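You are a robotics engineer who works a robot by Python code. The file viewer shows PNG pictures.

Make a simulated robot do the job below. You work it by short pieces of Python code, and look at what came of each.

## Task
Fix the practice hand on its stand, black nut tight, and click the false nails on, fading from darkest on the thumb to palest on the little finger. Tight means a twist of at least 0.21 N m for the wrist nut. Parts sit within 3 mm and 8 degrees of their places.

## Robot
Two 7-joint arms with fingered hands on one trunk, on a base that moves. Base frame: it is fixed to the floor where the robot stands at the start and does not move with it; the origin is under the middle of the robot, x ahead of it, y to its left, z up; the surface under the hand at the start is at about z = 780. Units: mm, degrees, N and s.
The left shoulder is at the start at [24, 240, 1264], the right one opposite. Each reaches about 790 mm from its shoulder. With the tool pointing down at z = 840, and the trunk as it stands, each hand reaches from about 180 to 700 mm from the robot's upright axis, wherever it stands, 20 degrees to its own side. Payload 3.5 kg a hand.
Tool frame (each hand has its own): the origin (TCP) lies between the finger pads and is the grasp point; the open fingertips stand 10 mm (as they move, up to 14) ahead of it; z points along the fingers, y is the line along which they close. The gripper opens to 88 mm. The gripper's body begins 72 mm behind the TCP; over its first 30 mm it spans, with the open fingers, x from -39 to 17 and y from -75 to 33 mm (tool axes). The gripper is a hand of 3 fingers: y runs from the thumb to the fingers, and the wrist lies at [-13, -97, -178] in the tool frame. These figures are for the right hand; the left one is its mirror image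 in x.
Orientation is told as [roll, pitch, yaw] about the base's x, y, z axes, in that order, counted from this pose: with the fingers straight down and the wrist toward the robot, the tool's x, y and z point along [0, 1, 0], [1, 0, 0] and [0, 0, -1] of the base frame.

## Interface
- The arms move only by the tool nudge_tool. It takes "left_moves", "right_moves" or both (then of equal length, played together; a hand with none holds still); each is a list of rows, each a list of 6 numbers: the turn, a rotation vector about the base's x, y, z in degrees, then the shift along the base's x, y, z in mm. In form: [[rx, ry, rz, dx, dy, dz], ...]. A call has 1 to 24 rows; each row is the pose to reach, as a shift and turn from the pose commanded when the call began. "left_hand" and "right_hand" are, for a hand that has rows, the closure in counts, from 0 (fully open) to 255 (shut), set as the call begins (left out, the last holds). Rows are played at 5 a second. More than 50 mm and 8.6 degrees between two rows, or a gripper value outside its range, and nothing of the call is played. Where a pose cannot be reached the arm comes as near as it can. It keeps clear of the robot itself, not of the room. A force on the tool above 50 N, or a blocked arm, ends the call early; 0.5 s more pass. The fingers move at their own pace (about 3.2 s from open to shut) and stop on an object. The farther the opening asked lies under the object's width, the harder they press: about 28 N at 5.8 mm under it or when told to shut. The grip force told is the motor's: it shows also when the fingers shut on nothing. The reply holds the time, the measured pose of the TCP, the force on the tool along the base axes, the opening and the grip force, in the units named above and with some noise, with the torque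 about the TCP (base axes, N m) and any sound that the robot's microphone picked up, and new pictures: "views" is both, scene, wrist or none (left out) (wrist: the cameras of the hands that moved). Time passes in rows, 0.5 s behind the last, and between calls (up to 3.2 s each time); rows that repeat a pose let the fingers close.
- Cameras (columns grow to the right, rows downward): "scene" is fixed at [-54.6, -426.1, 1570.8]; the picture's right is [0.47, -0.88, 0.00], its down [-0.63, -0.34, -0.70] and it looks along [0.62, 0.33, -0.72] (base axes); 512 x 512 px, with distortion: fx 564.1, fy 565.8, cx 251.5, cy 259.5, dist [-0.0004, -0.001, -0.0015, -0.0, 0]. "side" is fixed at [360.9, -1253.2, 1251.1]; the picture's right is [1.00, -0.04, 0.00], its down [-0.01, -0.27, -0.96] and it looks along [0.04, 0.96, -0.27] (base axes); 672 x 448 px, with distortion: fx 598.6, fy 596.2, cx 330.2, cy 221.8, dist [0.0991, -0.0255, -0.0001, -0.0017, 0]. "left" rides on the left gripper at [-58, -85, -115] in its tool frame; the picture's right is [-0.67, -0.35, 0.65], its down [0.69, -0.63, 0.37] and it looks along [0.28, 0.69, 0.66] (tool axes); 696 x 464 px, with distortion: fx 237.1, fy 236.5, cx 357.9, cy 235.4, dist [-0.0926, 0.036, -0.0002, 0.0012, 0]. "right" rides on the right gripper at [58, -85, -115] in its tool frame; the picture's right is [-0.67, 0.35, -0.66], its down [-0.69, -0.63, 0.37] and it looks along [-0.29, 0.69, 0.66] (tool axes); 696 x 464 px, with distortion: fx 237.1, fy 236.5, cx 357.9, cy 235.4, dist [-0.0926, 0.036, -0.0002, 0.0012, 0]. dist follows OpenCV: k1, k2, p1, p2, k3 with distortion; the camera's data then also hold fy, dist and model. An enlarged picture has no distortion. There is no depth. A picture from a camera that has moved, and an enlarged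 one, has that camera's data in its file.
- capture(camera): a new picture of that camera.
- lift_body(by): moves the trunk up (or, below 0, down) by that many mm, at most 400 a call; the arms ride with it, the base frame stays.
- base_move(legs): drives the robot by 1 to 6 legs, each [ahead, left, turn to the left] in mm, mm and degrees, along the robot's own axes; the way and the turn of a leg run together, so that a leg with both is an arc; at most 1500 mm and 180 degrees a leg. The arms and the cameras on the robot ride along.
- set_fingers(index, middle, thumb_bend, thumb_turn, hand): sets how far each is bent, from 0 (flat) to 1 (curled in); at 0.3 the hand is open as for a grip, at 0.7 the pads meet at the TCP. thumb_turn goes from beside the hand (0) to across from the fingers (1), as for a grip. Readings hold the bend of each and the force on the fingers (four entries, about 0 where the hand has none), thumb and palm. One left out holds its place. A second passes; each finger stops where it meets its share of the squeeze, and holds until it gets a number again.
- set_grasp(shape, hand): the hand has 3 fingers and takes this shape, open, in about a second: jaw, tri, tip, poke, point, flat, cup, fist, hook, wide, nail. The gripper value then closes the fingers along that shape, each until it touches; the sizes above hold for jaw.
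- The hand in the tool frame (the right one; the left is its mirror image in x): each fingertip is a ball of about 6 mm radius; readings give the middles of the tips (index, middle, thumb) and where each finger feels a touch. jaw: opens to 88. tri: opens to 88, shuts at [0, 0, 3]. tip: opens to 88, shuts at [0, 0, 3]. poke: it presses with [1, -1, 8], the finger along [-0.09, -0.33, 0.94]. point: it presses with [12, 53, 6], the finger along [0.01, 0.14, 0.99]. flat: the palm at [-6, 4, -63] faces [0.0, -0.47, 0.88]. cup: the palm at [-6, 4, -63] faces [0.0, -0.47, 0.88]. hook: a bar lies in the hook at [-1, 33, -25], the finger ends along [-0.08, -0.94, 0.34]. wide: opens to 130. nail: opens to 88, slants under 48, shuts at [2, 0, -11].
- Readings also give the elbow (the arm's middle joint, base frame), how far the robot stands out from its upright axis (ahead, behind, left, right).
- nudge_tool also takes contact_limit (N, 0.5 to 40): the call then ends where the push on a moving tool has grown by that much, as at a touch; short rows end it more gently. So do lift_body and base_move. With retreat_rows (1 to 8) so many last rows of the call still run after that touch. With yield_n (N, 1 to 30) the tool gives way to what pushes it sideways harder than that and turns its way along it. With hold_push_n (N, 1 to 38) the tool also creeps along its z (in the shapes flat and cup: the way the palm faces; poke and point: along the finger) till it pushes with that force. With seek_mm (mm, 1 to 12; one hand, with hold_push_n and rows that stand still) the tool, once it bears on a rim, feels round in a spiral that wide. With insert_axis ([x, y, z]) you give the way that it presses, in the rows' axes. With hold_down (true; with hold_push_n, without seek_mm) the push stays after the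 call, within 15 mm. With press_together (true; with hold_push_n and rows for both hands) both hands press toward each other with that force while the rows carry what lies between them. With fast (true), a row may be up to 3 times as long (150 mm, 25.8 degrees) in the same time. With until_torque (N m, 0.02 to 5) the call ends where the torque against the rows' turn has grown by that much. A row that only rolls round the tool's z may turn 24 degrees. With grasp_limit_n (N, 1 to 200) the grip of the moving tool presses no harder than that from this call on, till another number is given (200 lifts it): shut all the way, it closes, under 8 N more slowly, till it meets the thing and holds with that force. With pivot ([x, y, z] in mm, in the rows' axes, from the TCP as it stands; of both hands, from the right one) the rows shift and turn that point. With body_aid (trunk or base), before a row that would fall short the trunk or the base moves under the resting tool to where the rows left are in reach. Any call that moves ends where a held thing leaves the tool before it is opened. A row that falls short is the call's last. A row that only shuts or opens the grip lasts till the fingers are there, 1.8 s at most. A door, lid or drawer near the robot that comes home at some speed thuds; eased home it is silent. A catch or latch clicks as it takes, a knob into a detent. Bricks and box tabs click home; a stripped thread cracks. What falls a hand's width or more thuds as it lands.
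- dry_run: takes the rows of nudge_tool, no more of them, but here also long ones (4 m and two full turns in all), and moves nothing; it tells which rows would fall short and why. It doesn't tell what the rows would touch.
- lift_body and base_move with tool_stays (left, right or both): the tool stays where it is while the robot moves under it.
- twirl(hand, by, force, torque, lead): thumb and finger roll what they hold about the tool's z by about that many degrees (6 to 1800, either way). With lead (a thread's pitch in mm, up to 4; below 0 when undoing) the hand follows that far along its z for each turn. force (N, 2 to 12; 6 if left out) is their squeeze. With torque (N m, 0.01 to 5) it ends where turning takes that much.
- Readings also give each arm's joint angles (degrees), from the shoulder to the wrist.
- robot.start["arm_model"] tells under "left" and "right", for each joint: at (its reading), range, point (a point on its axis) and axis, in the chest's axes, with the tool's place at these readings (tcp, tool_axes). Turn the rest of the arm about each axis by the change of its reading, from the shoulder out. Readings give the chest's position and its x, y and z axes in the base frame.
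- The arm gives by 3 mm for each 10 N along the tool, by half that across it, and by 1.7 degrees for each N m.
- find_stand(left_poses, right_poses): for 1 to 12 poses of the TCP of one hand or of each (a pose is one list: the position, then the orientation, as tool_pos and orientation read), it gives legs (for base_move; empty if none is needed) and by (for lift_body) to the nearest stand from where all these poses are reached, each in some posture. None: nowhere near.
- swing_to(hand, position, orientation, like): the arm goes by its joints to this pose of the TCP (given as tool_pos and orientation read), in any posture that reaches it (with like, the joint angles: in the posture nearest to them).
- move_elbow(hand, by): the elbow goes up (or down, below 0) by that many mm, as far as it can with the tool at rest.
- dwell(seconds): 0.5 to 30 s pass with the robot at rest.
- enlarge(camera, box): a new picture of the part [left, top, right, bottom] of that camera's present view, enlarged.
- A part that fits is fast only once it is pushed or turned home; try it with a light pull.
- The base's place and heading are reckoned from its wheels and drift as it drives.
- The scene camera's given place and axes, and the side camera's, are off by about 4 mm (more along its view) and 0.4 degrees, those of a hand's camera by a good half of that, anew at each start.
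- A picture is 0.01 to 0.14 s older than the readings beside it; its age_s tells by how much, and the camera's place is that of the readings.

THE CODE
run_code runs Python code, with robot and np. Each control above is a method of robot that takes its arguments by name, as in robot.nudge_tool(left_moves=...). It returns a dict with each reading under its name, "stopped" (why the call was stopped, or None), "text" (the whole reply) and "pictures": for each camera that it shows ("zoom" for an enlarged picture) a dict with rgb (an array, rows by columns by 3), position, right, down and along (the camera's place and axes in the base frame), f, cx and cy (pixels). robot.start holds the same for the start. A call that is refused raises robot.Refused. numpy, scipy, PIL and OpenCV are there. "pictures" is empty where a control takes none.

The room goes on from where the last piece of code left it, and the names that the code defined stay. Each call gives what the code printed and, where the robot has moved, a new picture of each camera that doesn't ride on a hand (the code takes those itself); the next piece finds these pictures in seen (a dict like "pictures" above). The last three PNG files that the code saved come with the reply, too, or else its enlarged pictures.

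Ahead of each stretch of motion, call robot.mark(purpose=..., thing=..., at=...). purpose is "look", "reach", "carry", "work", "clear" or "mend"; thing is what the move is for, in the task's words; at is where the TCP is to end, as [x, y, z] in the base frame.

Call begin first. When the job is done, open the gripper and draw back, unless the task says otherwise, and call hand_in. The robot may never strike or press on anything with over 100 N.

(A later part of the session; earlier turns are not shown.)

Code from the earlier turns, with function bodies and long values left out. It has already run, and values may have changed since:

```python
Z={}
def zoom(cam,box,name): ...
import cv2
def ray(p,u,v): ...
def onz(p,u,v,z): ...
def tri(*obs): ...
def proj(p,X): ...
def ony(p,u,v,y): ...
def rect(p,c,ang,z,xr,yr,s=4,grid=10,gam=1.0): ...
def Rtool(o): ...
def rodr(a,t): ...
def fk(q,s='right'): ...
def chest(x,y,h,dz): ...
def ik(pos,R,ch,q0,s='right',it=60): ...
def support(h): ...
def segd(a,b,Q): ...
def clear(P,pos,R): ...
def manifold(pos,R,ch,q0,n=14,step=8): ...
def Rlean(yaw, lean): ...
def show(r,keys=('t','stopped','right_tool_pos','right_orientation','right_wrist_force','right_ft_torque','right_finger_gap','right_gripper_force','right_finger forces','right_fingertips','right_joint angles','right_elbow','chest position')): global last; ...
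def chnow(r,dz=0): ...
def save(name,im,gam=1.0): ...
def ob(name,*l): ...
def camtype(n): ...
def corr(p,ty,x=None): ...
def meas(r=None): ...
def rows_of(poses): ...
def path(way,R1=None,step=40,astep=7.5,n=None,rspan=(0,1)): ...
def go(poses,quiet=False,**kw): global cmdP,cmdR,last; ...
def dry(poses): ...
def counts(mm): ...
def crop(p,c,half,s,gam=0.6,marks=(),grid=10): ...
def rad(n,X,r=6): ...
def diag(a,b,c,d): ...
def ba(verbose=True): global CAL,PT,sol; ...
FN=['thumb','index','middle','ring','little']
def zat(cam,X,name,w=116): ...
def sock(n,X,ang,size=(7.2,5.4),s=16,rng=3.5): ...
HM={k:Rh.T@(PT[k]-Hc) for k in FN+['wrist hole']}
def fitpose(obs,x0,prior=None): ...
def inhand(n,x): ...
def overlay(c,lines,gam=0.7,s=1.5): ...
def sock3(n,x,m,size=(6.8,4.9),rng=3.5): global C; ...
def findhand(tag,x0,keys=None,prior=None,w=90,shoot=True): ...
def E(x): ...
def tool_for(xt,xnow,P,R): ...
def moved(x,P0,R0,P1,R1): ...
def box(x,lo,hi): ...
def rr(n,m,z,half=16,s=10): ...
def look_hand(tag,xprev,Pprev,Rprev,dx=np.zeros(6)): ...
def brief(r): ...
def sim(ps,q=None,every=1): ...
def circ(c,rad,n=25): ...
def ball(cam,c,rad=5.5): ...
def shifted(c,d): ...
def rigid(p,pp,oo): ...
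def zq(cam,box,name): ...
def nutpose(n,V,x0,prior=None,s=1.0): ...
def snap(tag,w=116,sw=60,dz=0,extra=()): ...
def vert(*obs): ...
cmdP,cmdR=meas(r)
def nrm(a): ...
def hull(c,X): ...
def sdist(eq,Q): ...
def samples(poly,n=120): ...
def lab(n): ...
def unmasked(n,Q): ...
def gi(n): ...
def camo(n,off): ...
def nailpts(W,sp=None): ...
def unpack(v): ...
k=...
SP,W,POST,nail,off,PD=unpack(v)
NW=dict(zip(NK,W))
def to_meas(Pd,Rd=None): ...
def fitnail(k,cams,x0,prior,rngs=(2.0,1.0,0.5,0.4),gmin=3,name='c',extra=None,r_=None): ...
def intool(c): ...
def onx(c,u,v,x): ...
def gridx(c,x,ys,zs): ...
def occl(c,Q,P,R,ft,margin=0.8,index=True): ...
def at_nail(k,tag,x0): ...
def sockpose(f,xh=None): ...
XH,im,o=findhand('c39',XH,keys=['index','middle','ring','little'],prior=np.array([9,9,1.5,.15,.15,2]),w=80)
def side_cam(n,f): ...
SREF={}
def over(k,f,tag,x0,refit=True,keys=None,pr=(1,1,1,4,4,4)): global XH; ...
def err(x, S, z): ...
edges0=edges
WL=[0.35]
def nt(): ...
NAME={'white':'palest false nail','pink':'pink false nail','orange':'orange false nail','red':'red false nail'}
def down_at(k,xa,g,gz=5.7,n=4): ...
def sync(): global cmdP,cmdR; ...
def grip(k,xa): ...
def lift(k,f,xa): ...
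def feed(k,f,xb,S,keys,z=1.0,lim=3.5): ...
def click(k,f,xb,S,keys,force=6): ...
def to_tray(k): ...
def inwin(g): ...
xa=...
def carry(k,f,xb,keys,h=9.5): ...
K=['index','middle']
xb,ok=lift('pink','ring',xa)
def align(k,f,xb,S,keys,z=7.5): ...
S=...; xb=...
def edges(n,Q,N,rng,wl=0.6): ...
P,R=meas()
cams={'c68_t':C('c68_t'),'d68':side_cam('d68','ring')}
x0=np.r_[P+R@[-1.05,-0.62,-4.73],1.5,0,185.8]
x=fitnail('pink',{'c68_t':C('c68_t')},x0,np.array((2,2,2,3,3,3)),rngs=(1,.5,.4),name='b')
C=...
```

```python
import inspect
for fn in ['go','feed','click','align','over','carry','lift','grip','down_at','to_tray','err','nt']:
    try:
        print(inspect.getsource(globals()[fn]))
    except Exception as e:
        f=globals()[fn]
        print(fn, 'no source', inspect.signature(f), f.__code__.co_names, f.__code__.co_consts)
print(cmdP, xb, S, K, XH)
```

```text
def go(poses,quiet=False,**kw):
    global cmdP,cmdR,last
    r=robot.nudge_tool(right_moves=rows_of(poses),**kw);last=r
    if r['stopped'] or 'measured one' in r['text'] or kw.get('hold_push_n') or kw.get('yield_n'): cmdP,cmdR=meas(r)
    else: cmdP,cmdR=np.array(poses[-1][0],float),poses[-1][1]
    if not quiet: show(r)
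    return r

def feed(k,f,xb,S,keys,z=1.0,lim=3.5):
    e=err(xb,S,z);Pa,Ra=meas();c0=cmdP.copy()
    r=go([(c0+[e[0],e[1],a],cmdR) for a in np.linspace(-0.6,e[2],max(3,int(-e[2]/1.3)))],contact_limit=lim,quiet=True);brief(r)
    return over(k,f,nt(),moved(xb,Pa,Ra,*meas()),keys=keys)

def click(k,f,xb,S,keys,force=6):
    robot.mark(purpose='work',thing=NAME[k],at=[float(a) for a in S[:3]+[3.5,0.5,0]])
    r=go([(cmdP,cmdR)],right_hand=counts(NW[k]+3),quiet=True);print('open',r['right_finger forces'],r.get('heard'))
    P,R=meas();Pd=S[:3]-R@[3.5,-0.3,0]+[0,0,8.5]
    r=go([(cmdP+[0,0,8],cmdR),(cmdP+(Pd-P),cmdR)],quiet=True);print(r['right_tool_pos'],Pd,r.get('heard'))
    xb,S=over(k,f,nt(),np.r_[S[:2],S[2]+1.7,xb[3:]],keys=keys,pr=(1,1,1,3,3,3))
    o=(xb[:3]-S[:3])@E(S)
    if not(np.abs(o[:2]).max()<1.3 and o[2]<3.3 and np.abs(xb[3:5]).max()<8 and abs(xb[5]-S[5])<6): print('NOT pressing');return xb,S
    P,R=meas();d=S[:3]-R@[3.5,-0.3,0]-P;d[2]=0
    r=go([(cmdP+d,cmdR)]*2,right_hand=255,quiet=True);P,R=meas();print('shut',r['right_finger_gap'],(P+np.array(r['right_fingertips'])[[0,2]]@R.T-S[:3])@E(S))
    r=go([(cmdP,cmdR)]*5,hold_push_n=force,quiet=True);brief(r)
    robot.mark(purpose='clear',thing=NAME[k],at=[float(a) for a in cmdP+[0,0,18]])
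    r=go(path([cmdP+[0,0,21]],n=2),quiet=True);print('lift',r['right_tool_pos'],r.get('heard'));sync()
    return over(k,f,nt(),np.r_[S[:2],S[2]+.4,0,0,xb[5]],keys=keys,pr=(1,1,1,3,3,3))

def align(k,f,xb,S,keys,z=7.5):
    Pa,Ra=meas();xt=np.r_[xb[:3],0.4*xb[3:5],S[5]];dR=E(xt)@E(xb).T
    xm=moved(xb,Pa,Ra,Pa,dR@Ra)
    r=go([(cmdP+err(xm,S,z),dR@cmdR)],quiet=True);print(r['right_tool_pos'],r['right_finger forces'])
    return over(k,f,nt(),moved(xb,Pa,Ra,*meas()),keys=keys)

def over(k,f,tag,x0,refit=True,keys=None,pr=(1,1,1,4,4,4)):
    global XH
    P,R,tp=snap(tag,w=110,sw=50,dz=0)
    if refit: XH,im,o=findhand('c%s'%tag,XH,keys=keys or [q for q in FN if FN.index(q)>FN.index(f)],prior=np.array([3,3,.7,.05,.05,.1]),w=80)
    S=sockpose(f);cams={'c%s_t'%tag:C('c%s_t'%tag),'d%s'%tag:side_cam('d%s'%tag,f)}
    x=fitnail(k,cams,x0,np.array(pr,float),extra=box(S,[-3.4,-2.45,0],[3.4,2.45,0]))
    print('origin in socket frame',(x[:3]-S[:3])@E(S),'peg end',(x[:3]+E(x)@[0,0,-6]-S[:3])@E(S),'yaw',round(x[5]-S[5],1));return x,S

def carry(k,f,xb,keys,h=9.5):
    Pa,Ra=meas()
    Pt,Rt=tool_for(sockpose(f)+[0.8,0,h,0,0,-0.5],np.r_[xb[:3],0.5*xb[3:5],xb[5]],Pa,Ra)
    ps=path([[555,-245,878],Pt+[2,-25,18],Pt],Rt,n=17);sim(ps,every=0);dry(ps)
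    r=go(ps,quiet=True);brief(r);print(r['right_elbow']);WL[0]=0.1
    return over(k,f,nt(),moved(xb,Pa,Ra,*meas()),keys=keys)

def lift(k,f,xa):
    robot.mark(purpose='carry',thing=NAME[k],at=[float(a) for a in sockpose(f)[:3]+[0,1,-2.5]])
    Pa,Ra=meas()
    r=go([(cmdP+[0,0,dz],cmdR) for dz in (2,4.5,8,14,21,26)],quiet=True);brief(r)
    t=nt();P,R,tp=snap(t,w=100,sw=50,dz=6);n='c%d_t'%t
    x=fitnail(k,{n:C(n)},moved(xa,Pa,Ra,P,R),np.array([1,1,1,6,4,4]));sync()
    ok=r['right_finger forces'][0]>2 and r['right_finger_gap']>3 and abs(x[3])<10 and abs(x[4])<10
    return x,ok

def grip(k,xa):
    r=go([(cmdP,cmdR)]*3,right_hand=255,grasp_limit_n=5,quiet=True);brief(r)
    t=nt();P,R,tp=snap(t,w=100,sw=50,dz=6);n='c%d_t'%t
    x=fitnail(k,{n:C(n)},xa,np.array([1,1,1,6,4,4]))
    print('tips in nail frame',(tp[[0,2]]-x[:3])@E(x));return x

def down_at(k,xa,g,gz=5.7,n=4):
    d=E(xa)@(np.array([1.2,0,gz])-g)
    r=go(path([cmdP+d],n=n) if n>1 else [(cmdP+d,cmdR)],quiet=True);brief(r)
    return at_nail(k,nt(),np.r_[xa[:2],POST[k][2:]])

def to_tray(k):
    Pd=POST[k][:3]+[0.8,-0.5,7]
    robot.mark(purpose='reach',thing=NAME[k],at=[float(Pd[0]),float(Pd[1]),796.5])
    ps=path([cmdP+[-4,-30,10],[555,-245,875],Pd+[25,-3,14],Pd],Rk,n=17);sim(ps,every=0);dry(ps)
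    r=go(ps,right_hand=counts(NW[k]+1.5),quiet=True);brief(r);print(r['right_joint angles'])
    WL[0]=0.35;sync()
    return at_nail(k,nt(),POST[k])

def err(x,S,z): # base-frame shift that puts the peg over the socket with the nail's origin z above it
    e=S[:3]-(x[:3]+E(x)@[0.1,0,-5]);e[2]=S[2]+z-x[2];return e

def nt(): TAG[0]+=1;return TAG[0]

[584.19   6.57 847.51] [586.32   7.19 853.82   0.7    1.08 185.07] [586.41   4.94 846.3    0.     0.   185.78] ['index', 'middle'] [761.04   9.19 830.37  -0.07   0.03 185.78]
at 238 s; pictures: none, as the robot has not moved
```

```python
print(k,f,SREF,NW,WL)
xb,S=over('pink','ring',nt(),xb,keys=K)
```

```text
orange <function f at 0x7f3c9b223b00> {'thumb': (array([  354.57, -1258.8 ,  1246.28]), array([ 0.23,  0.92, -0.31])), 'index': (array([  354.57, -1258.8 ,  1246.28]), array([ 0.18,  0.93, -0.31])), 'middle': (array([  354.57, -1258.8 ,  1246.28]), array([ 0.17,  0.94, -0.3 ])), 'ring': (array([  354.57, -1258.8 ,  1246.28]), array([ 0.17,  0.94, -0.3 ])), 'little': (array([  354.57, -1258.8 ,  1246.28]), array([ 0.18,  0.94, -0.29]))} {'dark': np.float64(15.985245269014413), 'pink': np.float64(13.125777532263779), 'red': np.float64(13.453540165258037), 'white': np.float64(12.184938699444103), 'orange': np.float64(14.106845637030215)} [0.1]
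c69 [760.95   9.08 830.62  -0.07   0.02 185.77] res 0.4 sd [0.28 0.39 0.5  0.05 0.05 0.1 ]
pink pose [586.18   6.96 854.08   0.84   0.95 185.31] sd [0.08 0.17 0.11 0.54 0.44 0.85] rms 0.37 in tool [-1.71  0.37 -3.96]
origin in socket frame [-0.07 -2.12  7.53] peg end [-0.17 -2.03  1.53] yaw -0.5
at 238 s; pictures: a.png, b.png, c.png
```

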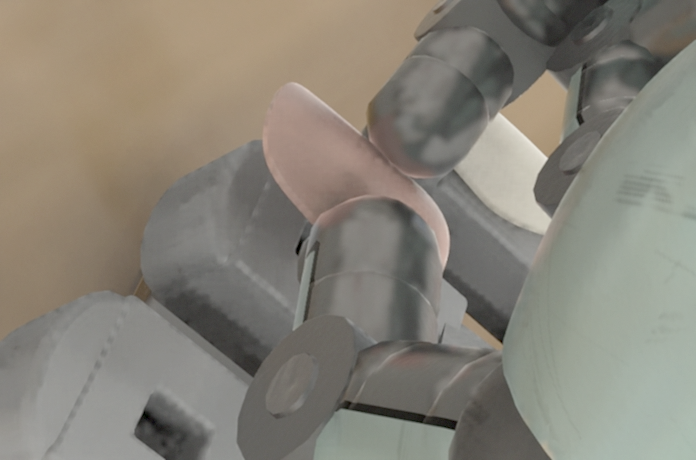

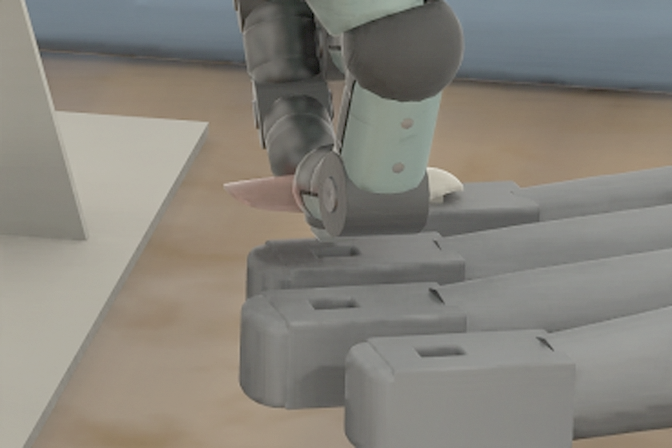

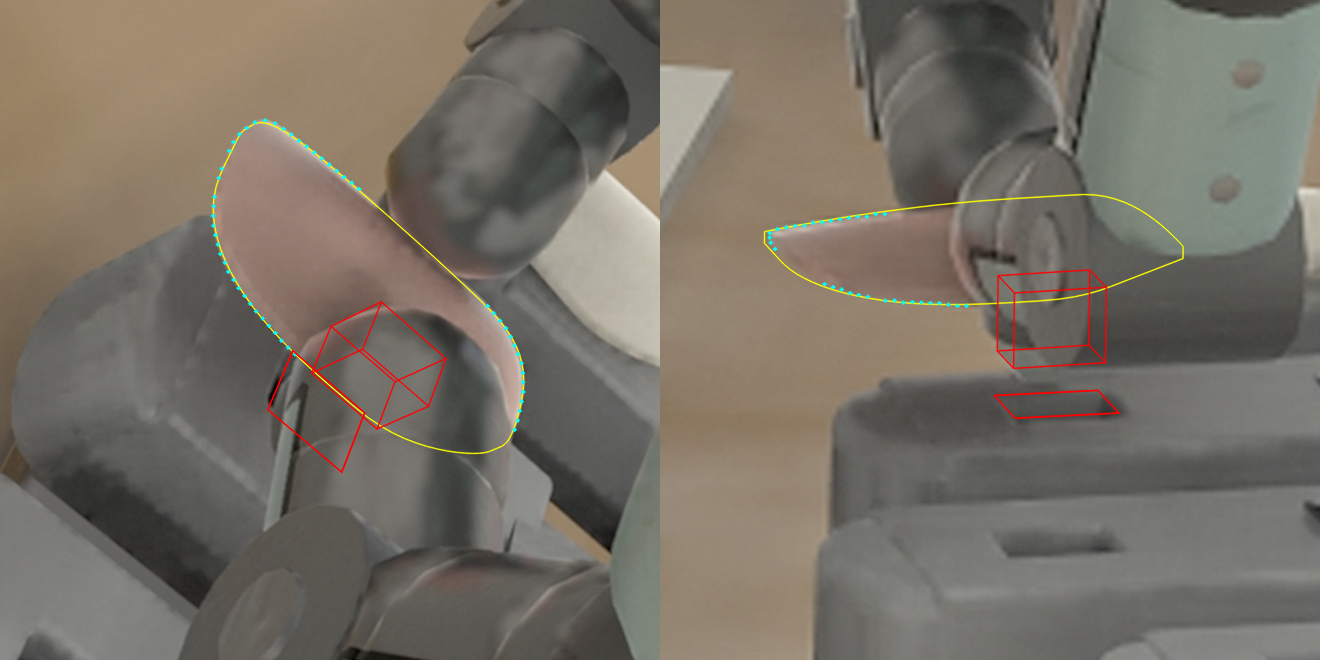

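```python
k,f='pink','ring'
xb[:3]=S[:3]+E(S)@[0.2,-1.5,8.0]
robot.mark(purpose='carry',thing=NAME[k],at=[584.5,5.0,843.0])
xb,S=feed(k,f,xb,S,K,z=1.3,lim=3)
```

```text
t: 239.5
right_tool_pos: [584.8, 5.5, 842.5]
right_orientation: [-0.2, -2.9, 93.0]
right_wrist_force: [-0.8, 1.1, 1.1]
right_ft_torque: [-0.01, 0.03, 0.01]
right_finger_gap: 7.1
right_bend: [0.74, 1.0, 0.5, 1.0]
right_finger forces: [6.2, 0.0, 0.0, 0.1, 5.7, 0.0]
right_fingertips: [[3.3, 7.4, -11.3], [-7.9, -1.3, -48.3], [2.4, -10.8, -12.0]]
right_touch: [[1.8, 5.5, -6.8], -, [2.4, -7.2, -6.8]]
cmd [584.55   5.17 840.81]
c70 [760.09   8.83 830.46  -0.07   0.03 185.79] res 0.5 sd [0.28 0.39 0.48 0.05 0.05 0.1 ]
pink pose [586.07   5.24 847.22   0.67  -0.07 186.44] sd [0.09 0.18 0.11 0.55 0.41 0.87] rms 0.28 in tool [-1.27 -0.08 -4.73]
origin in socket frame [-0.67 -0.63  0.84] peg end [-0.67 -0.56 -5.16] yaw 0.6
at 240 s; pictures: scene, side, a.png, b.png, c.png
```

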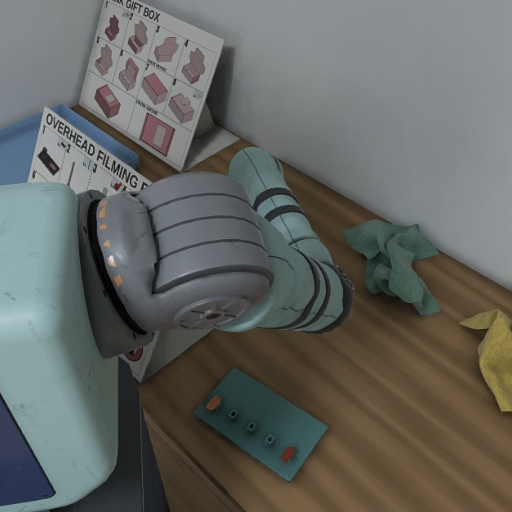

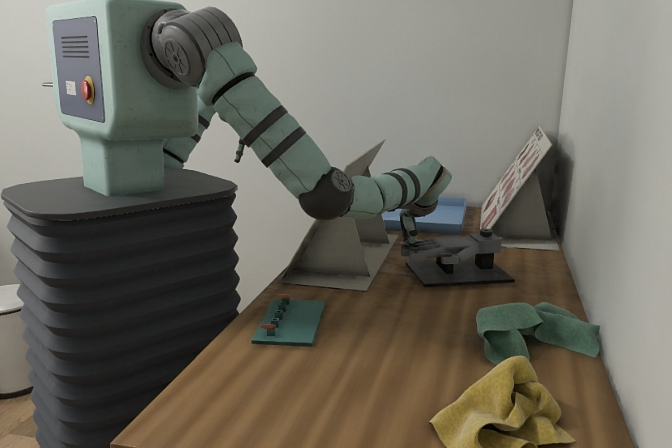

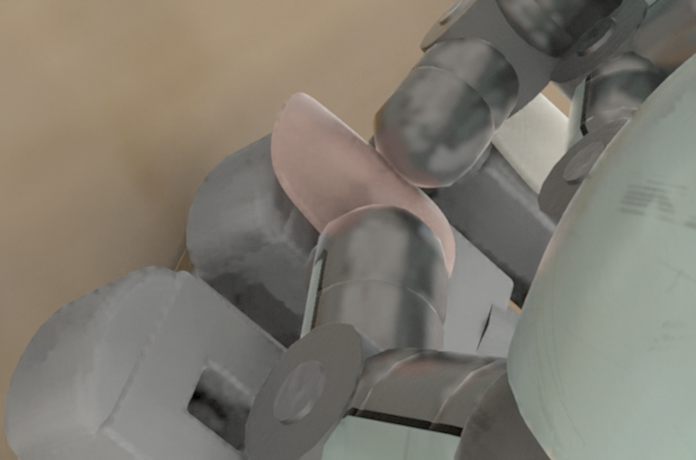

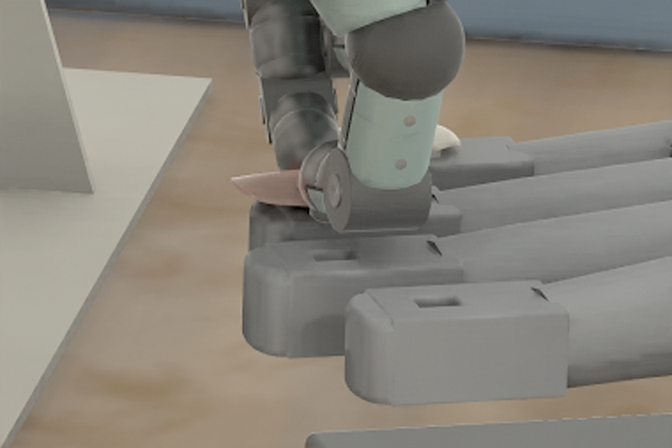

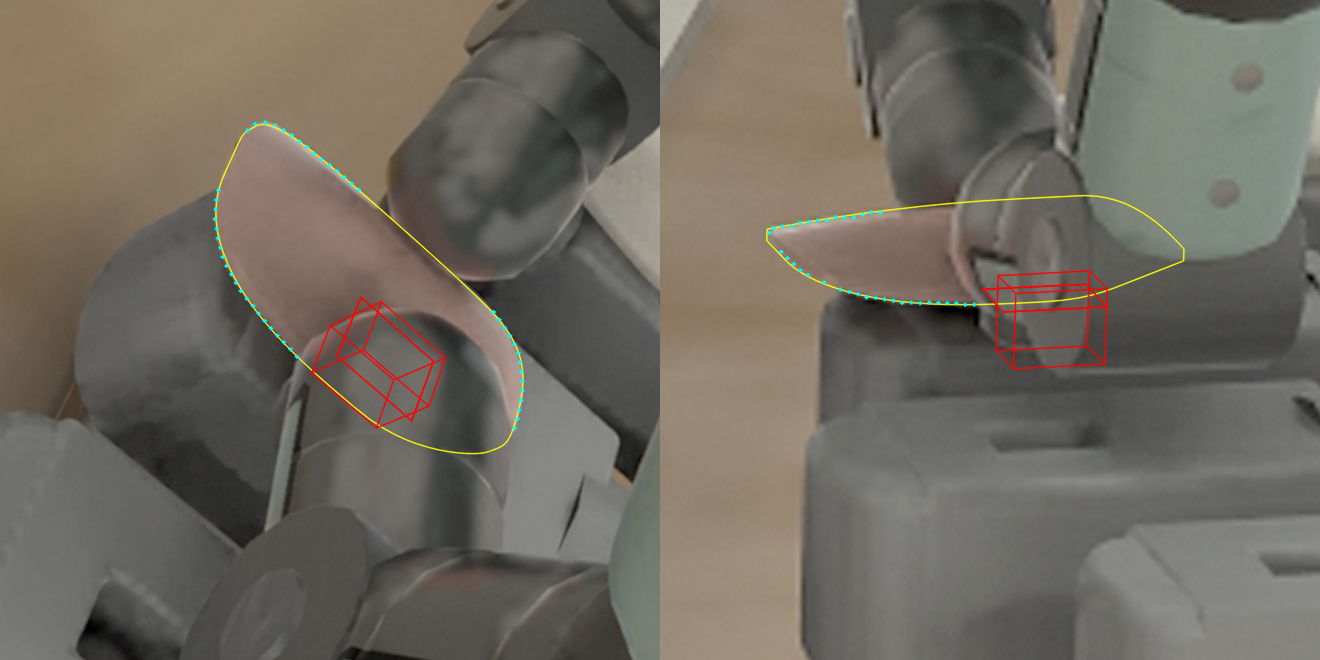

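```python
print({q:HM[q] for q in FN})
def click(k,f,xb,S,keys,force=6,op=3,refit=True):
    robot.mark(purpose='work',thing=NAME[k],at=[float(a) for a in S[:3]+[3.5,0.5,0]])
    r=go([(cmdP,cmdR)],right_hand=counts(NW[k]+op),quiet=True);print('open',r['right_finger_gap'],r['right_finger forces'],r['right_wrist_force'],r.get('heard'))
    P,R=meas();Pd=S[:3]-R@[3.5,-0.3,0]+[0,0,8.5]
    r=go([(cmdP+[0,0,8],cmdR),(cmdP+(Pd-P),cmdR)],quiet=True);print(r['right_tool_pos'],Pd,r.get('heard'))
    xb,S=over(k,f,nt(),np.r_[S[:2],S[2]+1.7,xb[3:]],keys=keys,pr=(1,1,1,3,3,3),refit=refit)
    o=(xb[:3]-S[:3])@E(S)
    if not(np.abs(o[:2]).max()<1.5 and o[2]<3.3 and np.abs(xb[3:5]).max()<8 and abs(xb[5]-S[5])<6): print('NOT pressing');return xb,S
    return press(k,f,xb,S,keys,force,refit)
def press(k,f,xb,S,keys,force=6,refit=True):
    P,R=meas();d=S[:3]-R@[3.5,-0.3,0]-P;d[2]=0
    r=go([(cmdP+d,cmdR)]*2,right_hand=255,quiet=True);P,R=meas();print('shut',r['right_finger_gap'],(P+np.array(r['right_fingertips'])[[0,2]]@R.T-S[:3])@E(S),r.get('heard'))
    r=go([(cmdP,cmdR)]*5,hold_push_n=force,quiet=True);brief(r)
    robot.mark(purpose='clear',thing=NAME[k],at=[float(a) for a in cmdP+[0,0,18]])
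    r=go(path([cmdP+[0,0,21]],n=2),quiet=True);print('lift',r['right_tool_pos'],r.get('heard'));sync()
    return over(k,f,nt(),np.r_[S[:2],S[2]+.4,0,0,xb[5]],keys=keys,pr=(1,1,1,3,3,3),refit=refit)
xb,S=click(k,f,xb,S,K,op=1.8)
```

```text
{'thumb': array([112.19,  75.93,  16.  ]), 'index': array([172.11,  40.07,  16.  ]), 'middle': array([182.27,  13.5 ,  16.  ]), 'ring': array([174.16, -13.37,  16.  ]), 'little': array([153.26, -39.79,  16.  ])}
open 14.4 [0.1, 0.0, 0.0, 0.1, 0.1, 0.1] [0.0, -0.1, 0.4] None
[589.1, 5.1, 852.8] [588.94   5.03 854.91] None
c71 [759.45   8.62 830.35  -0.06   0.03 185.79] res 0.2 sd [0.26 0.39 0.51 0.05 0.05 0.1 ]
pink pose [585.22   4.95 847.17  -0.8   -0.71 186.98] sd [0.11 0.1  0.08 0.39 0.42 0.68] rms 0.36 in tool [ 3.89 -0.23  5.62]
origin in socket frame [-0.46 -0.58  0.91] peg end [-0.39 -0.66 -5.09] yaw 1.2
shut 0.2 [[ 0.87 -4.07 18.36]
 [-0.48  4.91 20.12]] None
t: 244.4
right_tool_pos: [588.0, 5.6, 846.8]
right_orientation: [-0.3, -3.0, 93.0]
right_wrist_force: [0.3, 0.9, 3.6]
right_mean force: [-0.07, 0.07, 1.11]
right_ft_torque: [0.03, 0.02, -0.04]
right_finger_gap: 0.2
right_bend: [0.76, 0.97, 0.53, 1.0]
right_finger forces: [5.8, 0.0, 0.0, 0.0, 0.0, 0.1]
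right_fingertips: [[3.4, 3.2, -10.9], [-7.2, -2.8, -44.1], [2.3, -7.4, -11.7]]
right_touch: [[4.5, -0.7, -7.6], -, -]
heard: snap
cmd [588.    5.6 846.8]
lift [586.5, 4.2, 865.3] None
c72 [758.7    8.32 829.98  -0.07   0.04 185.79] res 0.5 sd [0.27 0.39 0.55 0.05 0.05 0.1 ]
pink pose [584.39   4.94 845.53  -0.78  -0.08 186.33] sd [0.06 0.07 0.05 0.4  0.26 0.51] rms 0.41 in tool [ 2.17 -0.15 19.78]
origin in socket frame [-0.41 -0.85 -0.36] peg end [-0.4  -0.93 -6.35] yaw 0.5
at 245 s; pictures: scene, side, a.png, b.png, c.png
```

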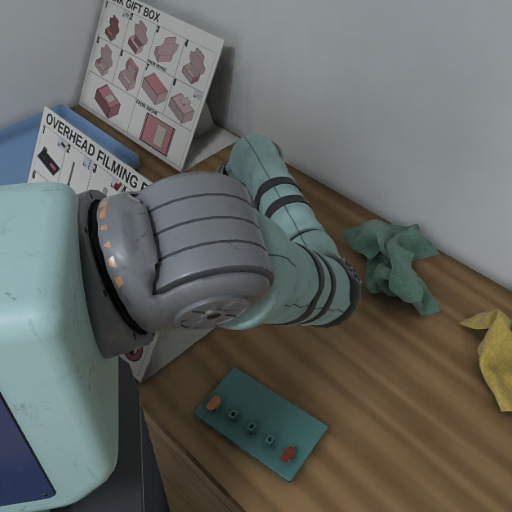

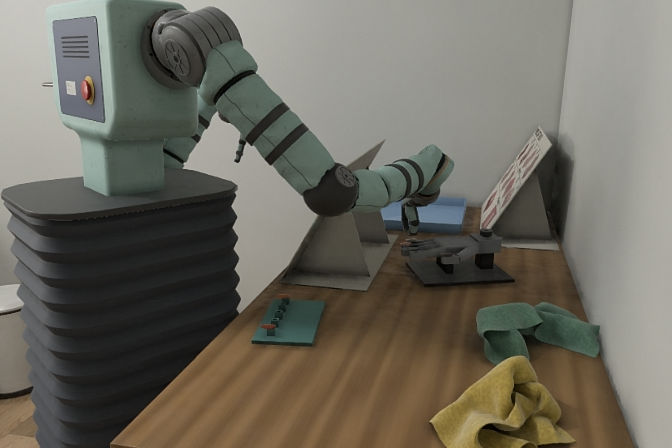

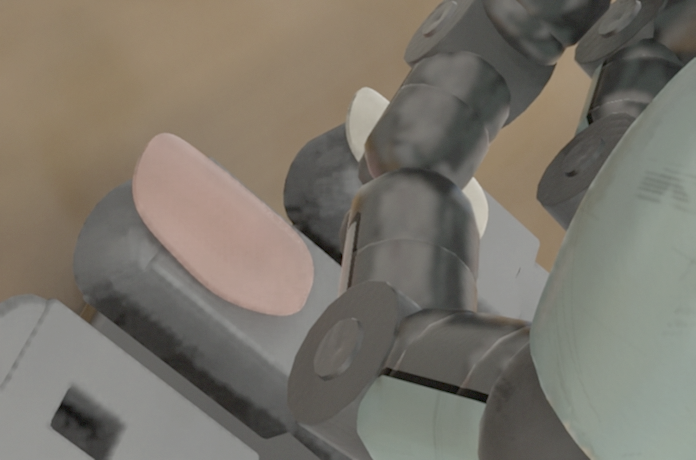

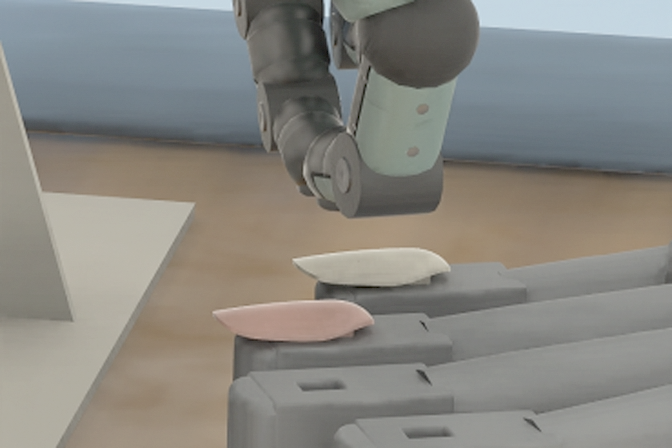

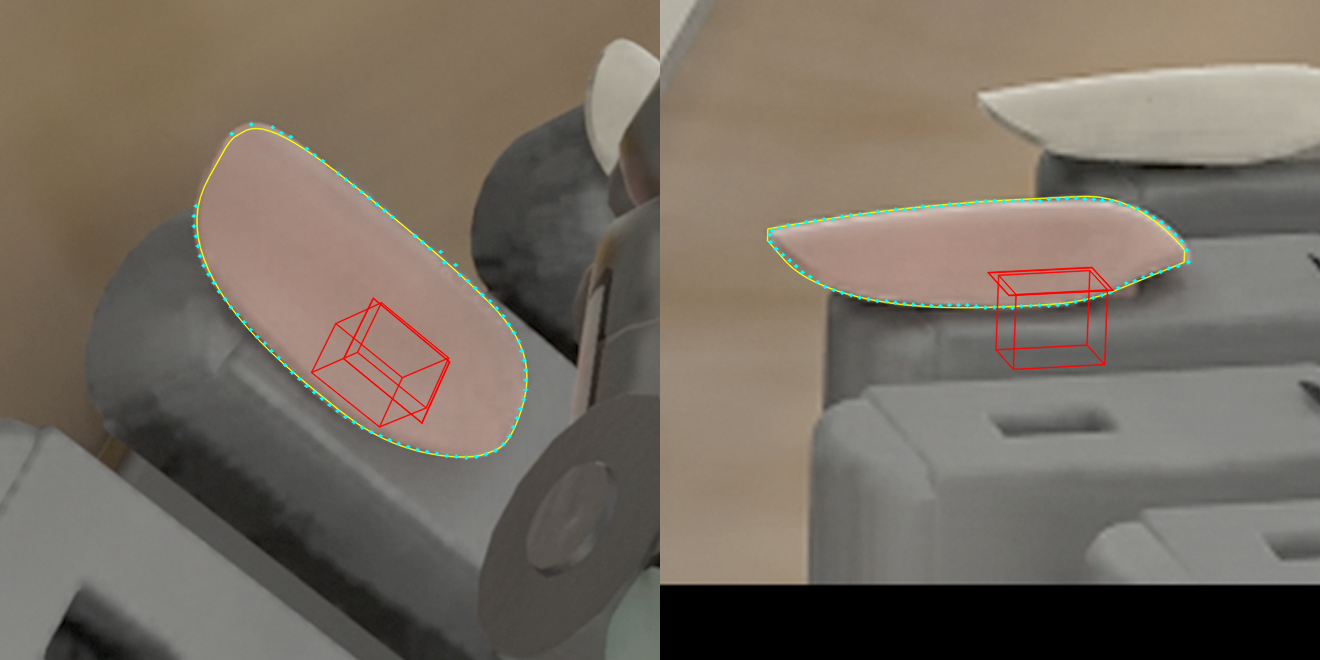

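```python
tiles=[]
for q in ['middle','index']:
    acc=[]
    for i in range(4):
        zat('side',sockpose(q)[:3],'s_'+q,30);acc.append(Z['s_'+q]['rgb'].astype(float))
    Z['s_'+q]['rgb']=np.mean(acc,0).astype(np.uint8)
    c=side_cam('s_'+q,q);im=np.clip((Z['s_'+q]['rgb']/255.)**0.7*300,0,255).astype(np.uint8).copy()
    for L in box(sockpose(q),[-3.4,-2.45,0],[3.4,2.45,0]): cv2.polylines(im,[np.round(proj(c,np.array(L))*16).astype(np.int32)],False,(255,0,0),1,cv2.LINE_AA,4)
    print(q,proj(c,sockpose(q)[:3]),c['f']/((sockpose(q)[:3]-c['position'])@c['along']))
    tiles.append(im)
save('a',np.vstack(tiles))
```

```text
middle [[340.46 217.87]] 7.2595030338890645
index [[336.78 225.34]] 7.3947093934446695
at 245 s; pictures: a.png
```

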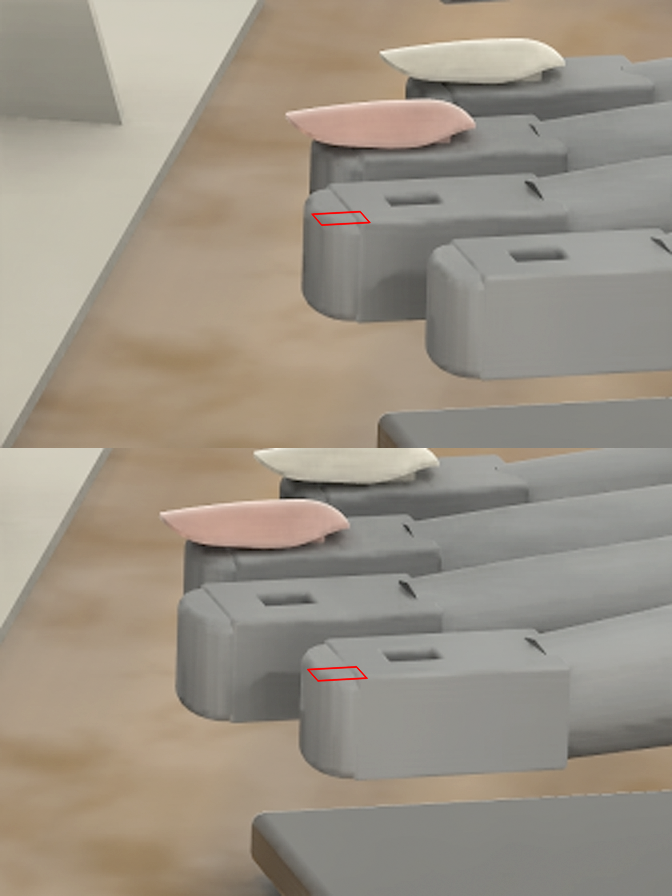

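```python
def sref_view():
    tiles=[]
    for q in ['middle','index']:
        n='ds_'+q
        c=side_cam(n,q);cc=proj(c,sockpose(q)[:3])[0];s_=5;A=np.array([[s_,0,400-cc[0]*s_],[0,s_,150-cc[1]*s_]])
        im=cv2.warpAffine(Z[n]['rgb'],A,(800,300),flags=cv2.INTER_CUBIC);im=np.clip((im.astype(float)-40)*2.5,0,255).astype(np.uint8).copy()
        for L in box(sockpose(q),[-3.4,-2.45,0],[3.4,2.45,0]): cv2.polylines(im,[np.round((proj(c,np.array(L))@A[:,:2].T+A[:,2])*16).astype(np.int32)],False,(255,0,0),1,cv2.LINE_AA,4)
        print(q,cc);tiles.append(im)
    save('a',np.vstack(tiles))
for q in ['middle','index']:
    acc=[]
    for i in range(4):
        zat('side',sockpose(q)[:3],'ds_'+q,30);acc.append(Z['ds_'+q]['rgb'].astype(float))
    Z['ds_'+q]['rgb']=np.mean(acc,0).astype(np.uint8)
sref_view()
```

```text
middle [347.08 228.24]
index [344.16 220.55]
at 245 s; pictures: a.png
```

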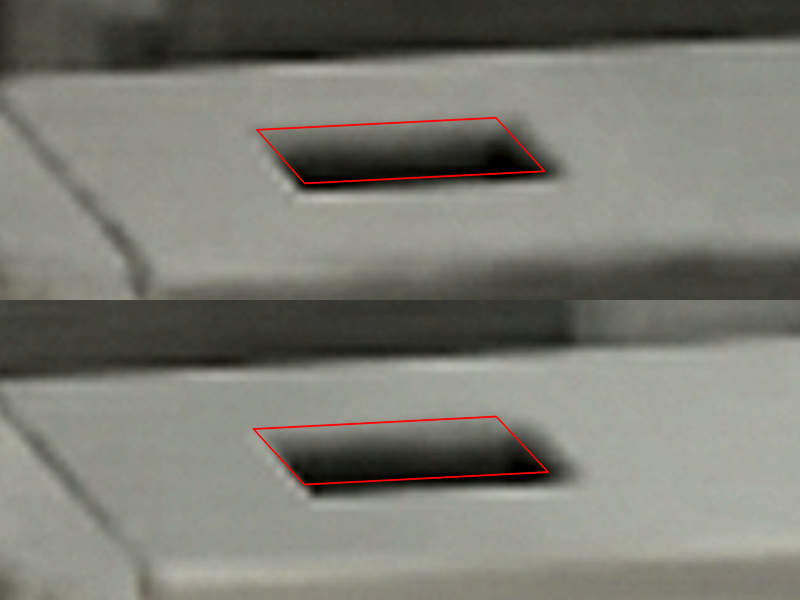

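```python
for q,(du,dv) in {'middle':(0.27,0.25),'index':(0.45,0.27)}.items():
    o,d=SREF[q];c=C('ds_'+q);X=o+d*((sockpose(q)[:3]-o)@d)+du*np.array(c['right'])+dv*np.array(c['down']);SREF[q]=(o,(X-o)/np.linalg.norm(X-o))
PINKREF=('c72',XH.copy(),xb.copy())
k,f='orange','middle';K=['index']
xa,g=to_tray(k)
```

```text
min clearance ('fing', 51) max err 0.1
['every row is in reach']
t: 249.8
right_tool_pos: [318.9, -171.7, 809.1]
right_orientation: [0.2, -0.1, 80.3]
right_wrist_force: [-0.9, 0.2, 0.6]
right_ft_torque: [-0.02, -0.03, 0.0]
right_finger_gap: 15.5
right_bend: [0.72, 0.93, 0.5, 1.0]
right_finger forces: [0.1, 0.0, 0.1, 0.0, 0.0, 0.0]
right_fingertips: [[2.4, 14.3, -9.9], [-7.3, -3.4, -39.4], [2.4, -14.4, -11.4]]
cmd [ 317.8  -172.44  809.01]
[-39.4, 23.4, -3.1, 127.5, 64.5, -66.2, -29.5]
orange pose [ 315.92 -172.97  802.17   -0.03    0.08  170.36] sd [0.29 0.45 0.61 0.3  0.3  0.55] rms 0.58 in tool [ 2.7  -1.76  6.93]
pinch centre in nail frame [-1.29 -0.94 18.53] tips [[ -0.4  -16.04  16.85]
 [ -0.37  12.66  18.32]]
at 250 s; pictures: scene, side, a.png, b.png, c.png
```

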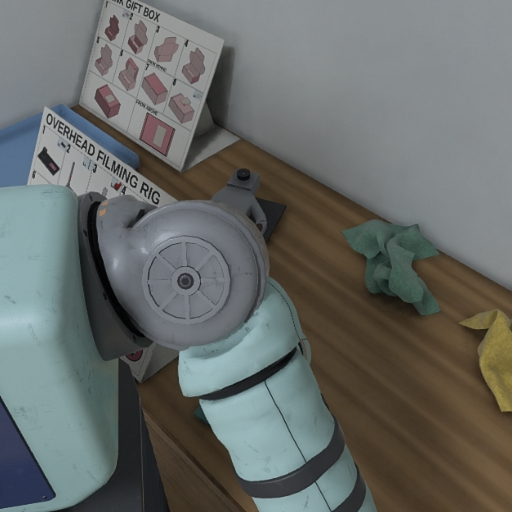

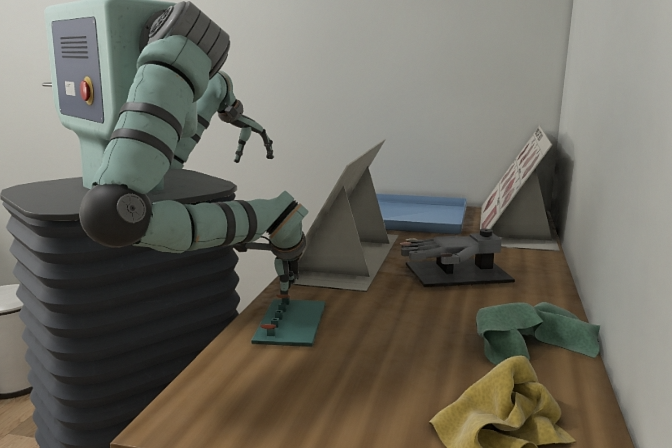

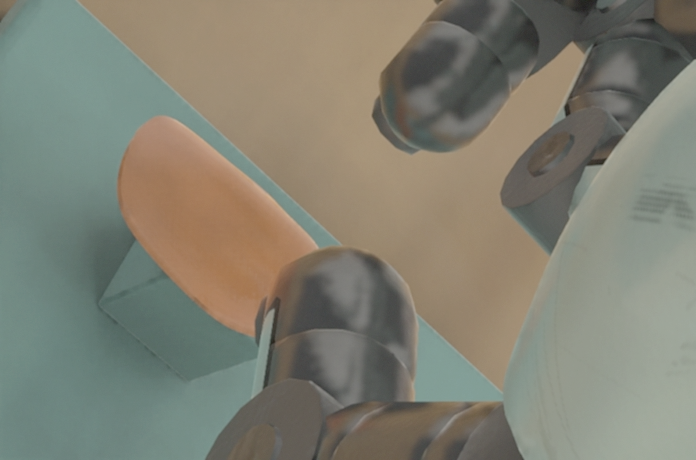

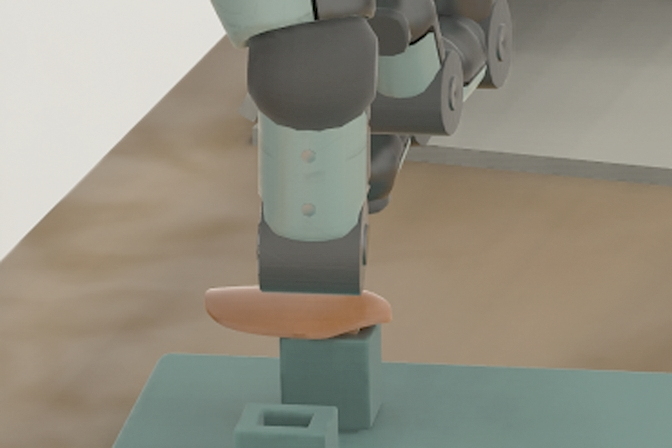

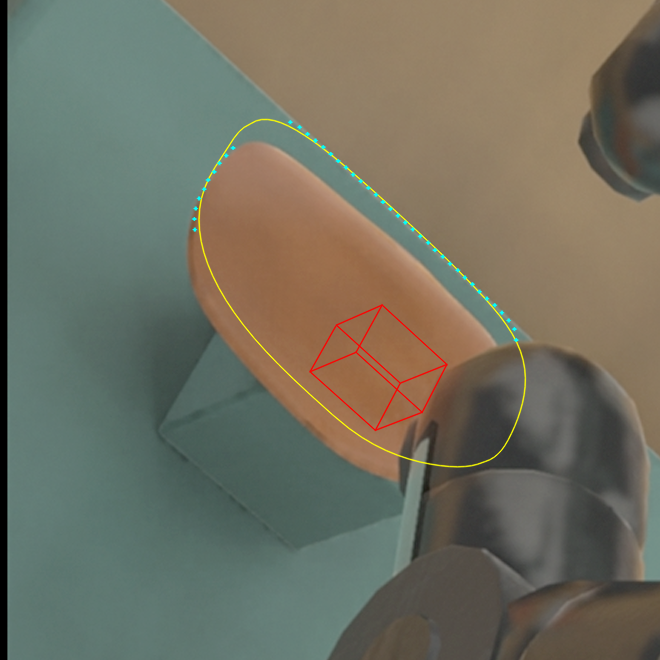

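```python
xa,g=at_nail(k,nt(),np.r_[xa[0]-0.3,xa[1]-3.2,POST[k][2:]])
```

```text
orange pose [ 315.81 -174.77  802.15   -0.01    0.07  170.74] sd [0.22 0.32 0.49 0.27 0.3  0.52] rms 0.26 in tool [ 2.51 -3.56  6.96]
pinch centre in nail frame [-1.12 -2.73 18.56] tips [[ -0.33 -17.83  16.89]
 [ -0.11  10.87  18.34]]
at 250 s; pictures: a.png, b.png, c.png
```

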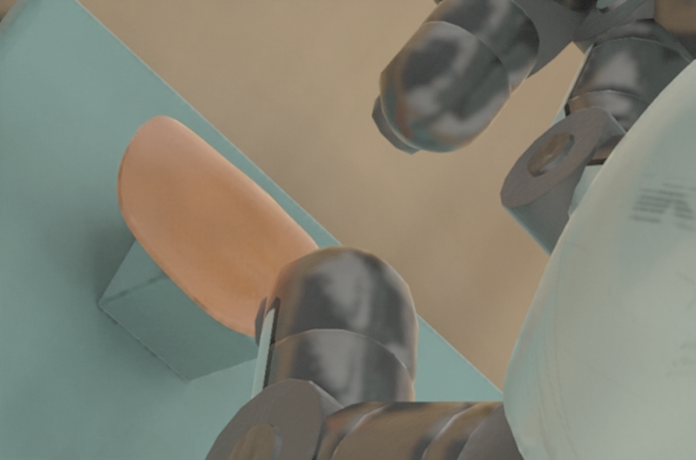

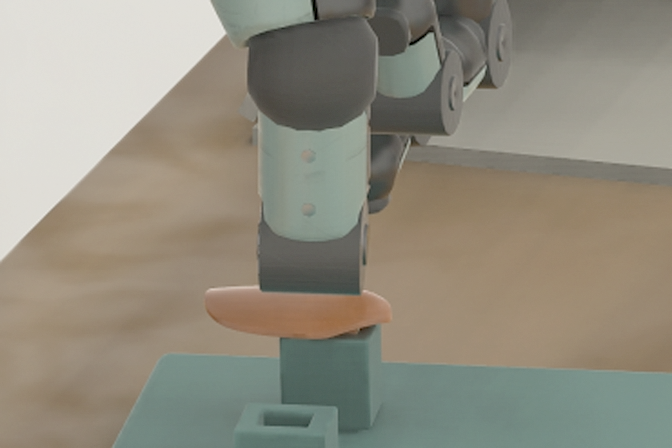

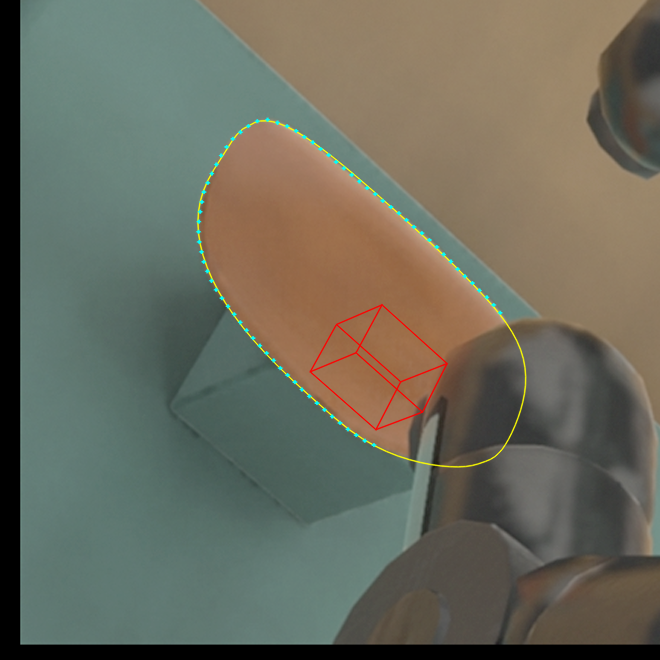

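```python
xa,g=down_at(k,xa,g,gz=5.4)
if inwin(g): xa=grip(k,xa)
```

```text
t: 250.9
right_tool_pos: [316.0, -174.4, 796.1]
right_orientation: [0.2, -0.1, 80.1]
right_wrist_force: [-0.3, -0.7, 0.4]
right_ft_torque: [0.0, -0.02, 0.01]
right_finger_gap: 15.5
right_bend: [0.72, 0.93, 0.5, 1.0]
right_finger forces: [0.0, 0.0, 0.0, 0.0, 0.0, 0.0]
right_fingertips: [[2.4, 14.3, -9.9], [-7.3, -3.4, -39.4], [2.4, -14.4, -11.4]]
cmd [ 316.19 -174.02  795.94]
orange pose [ 315.66 -175.75  801.7     0.16    0.08  170.49] sd [0.25 0.29 0.39 0.32 0.28 0.48] rms 0.26 in tool [ 0.12 -1.38 -5.6 ]
pinch centre in nail frame [ 1.35 -0.56  6.01] tips [[  2.15 -15.67   4.38]
 [  2.34  13.03   5.75]]
t: 252.2
right_tool_pos: [316.0, -174.4, 796.4]
right_orientation: [0.2, -0.2, 80.2]
right_wrist_force: [-0.1, -0.6, 1.7]
right_mean force: [-0.11, 0.21, 0.73]
right_ft_torque: [0.04, 0.02, 0.01]
right_finger_gap: 7.7
right_bend: [0.74, 0.97, 0.5, 1.0]
right_finger forces: [5.7, 0.0, 0.0, 0.0, 7.0, 0.0]
right_fingertips: [[3.0, 9.1, -10.9], [-7.1, -3.4, -45.2], [1.3, -12.0, -12.4]]
right_touch: [[2.0, 5.9, -5.9], -, [4.0, -8.1, -5.7]]
cmd [ 316.19 -174.02  795.94]
orange pose [ 315.   -175.46  801.71    0.55    0.08  171.72] sd [0.44 0.5  0.67 0.78 0.83 1.19] rms 0.26 in tool [ 0.82 -1.2  -5.31]
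tips in nail frame [[  1.88 -10.28   5.73]
 [  0.73  10.88   6.95]]
at 252 s; pictures: scene, side, a.png, b.png, c.png
```

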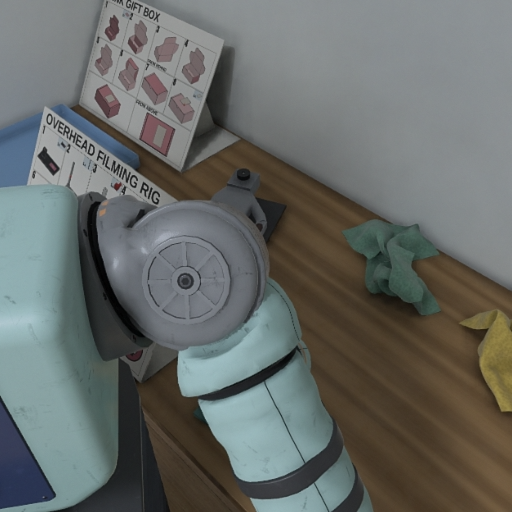

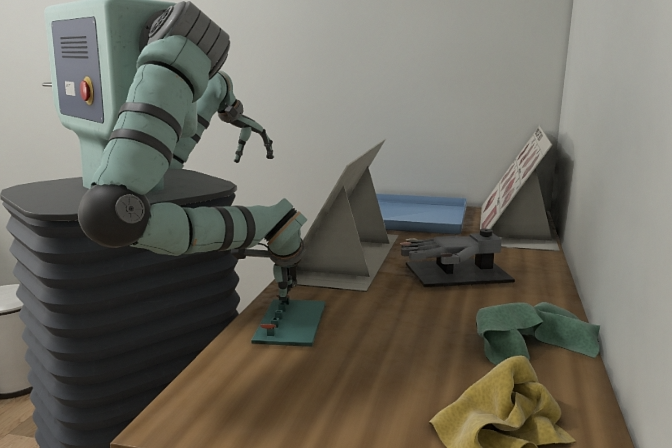

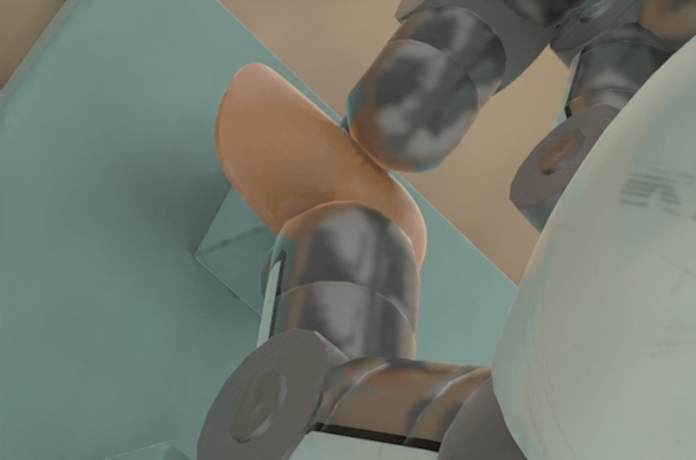

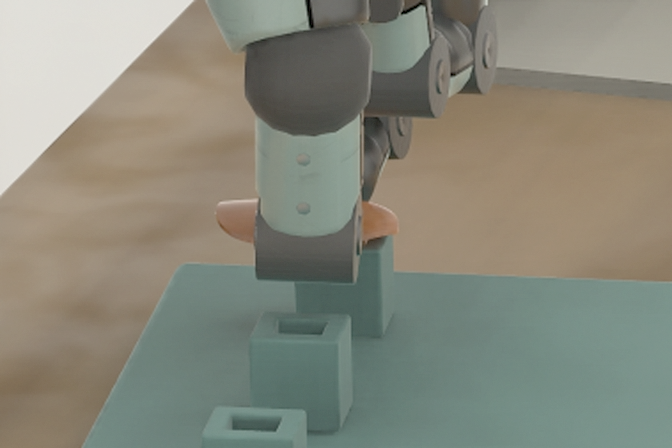

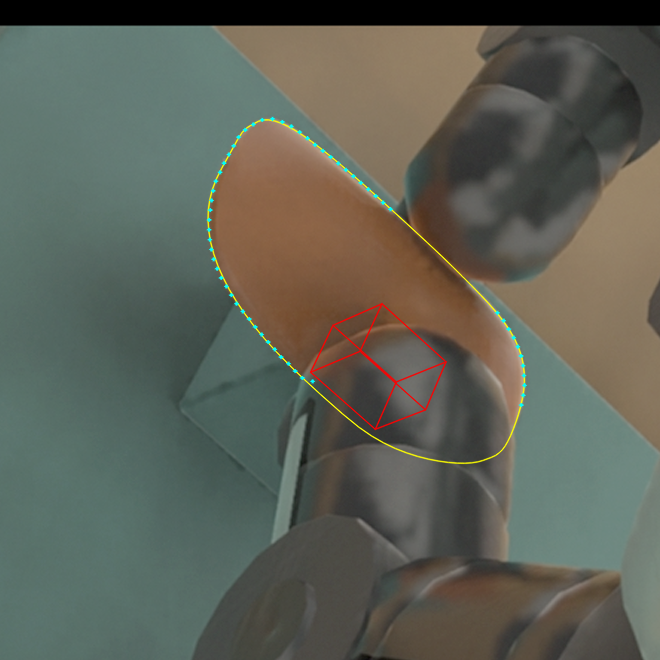

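```python
XH[:3]=[760.0,8.9,830.4]
xb,ok=lift(k,f,xa);print(ok)
```

```text
t: 253.7
right_tool_pos: [316.6, -173.5, 821.6]
right_orientation: [0.2, -0.1, 80.2]
right_wrist_force: [0.0, 0.6, -0.8]
right_ft_torque: [0.01, 0.03, -0.01]
right_finger_gap: 6.3
right_bend: [0.74, 0.99, 0.5, 1.0]
right_finger forces: [6.2, 0.0, 0.0, 0.0, 7.2, 0.0]
right_fingertips: [[3.7, 8.0, -9.7], [-7.3, -1.9, -47.4], [1.3, -12.0, -12.4]]
right_touch: [[0.5, 5.7, -4.6], -, [4.5, -8.7, -6.0]]
cmd [ 316.19 -174.02  821.94]
orange pose [ 315.59 -175.31  826.78    2.96   -0.19  169.77] sd [0.46 0.54 0.71 0.81 1.   1.46] rms 0.36 in tool [ 0.7  -1.94 -5.18]
True
at 254 s; pictures: scene, side, a.png, b.png, c.png
```

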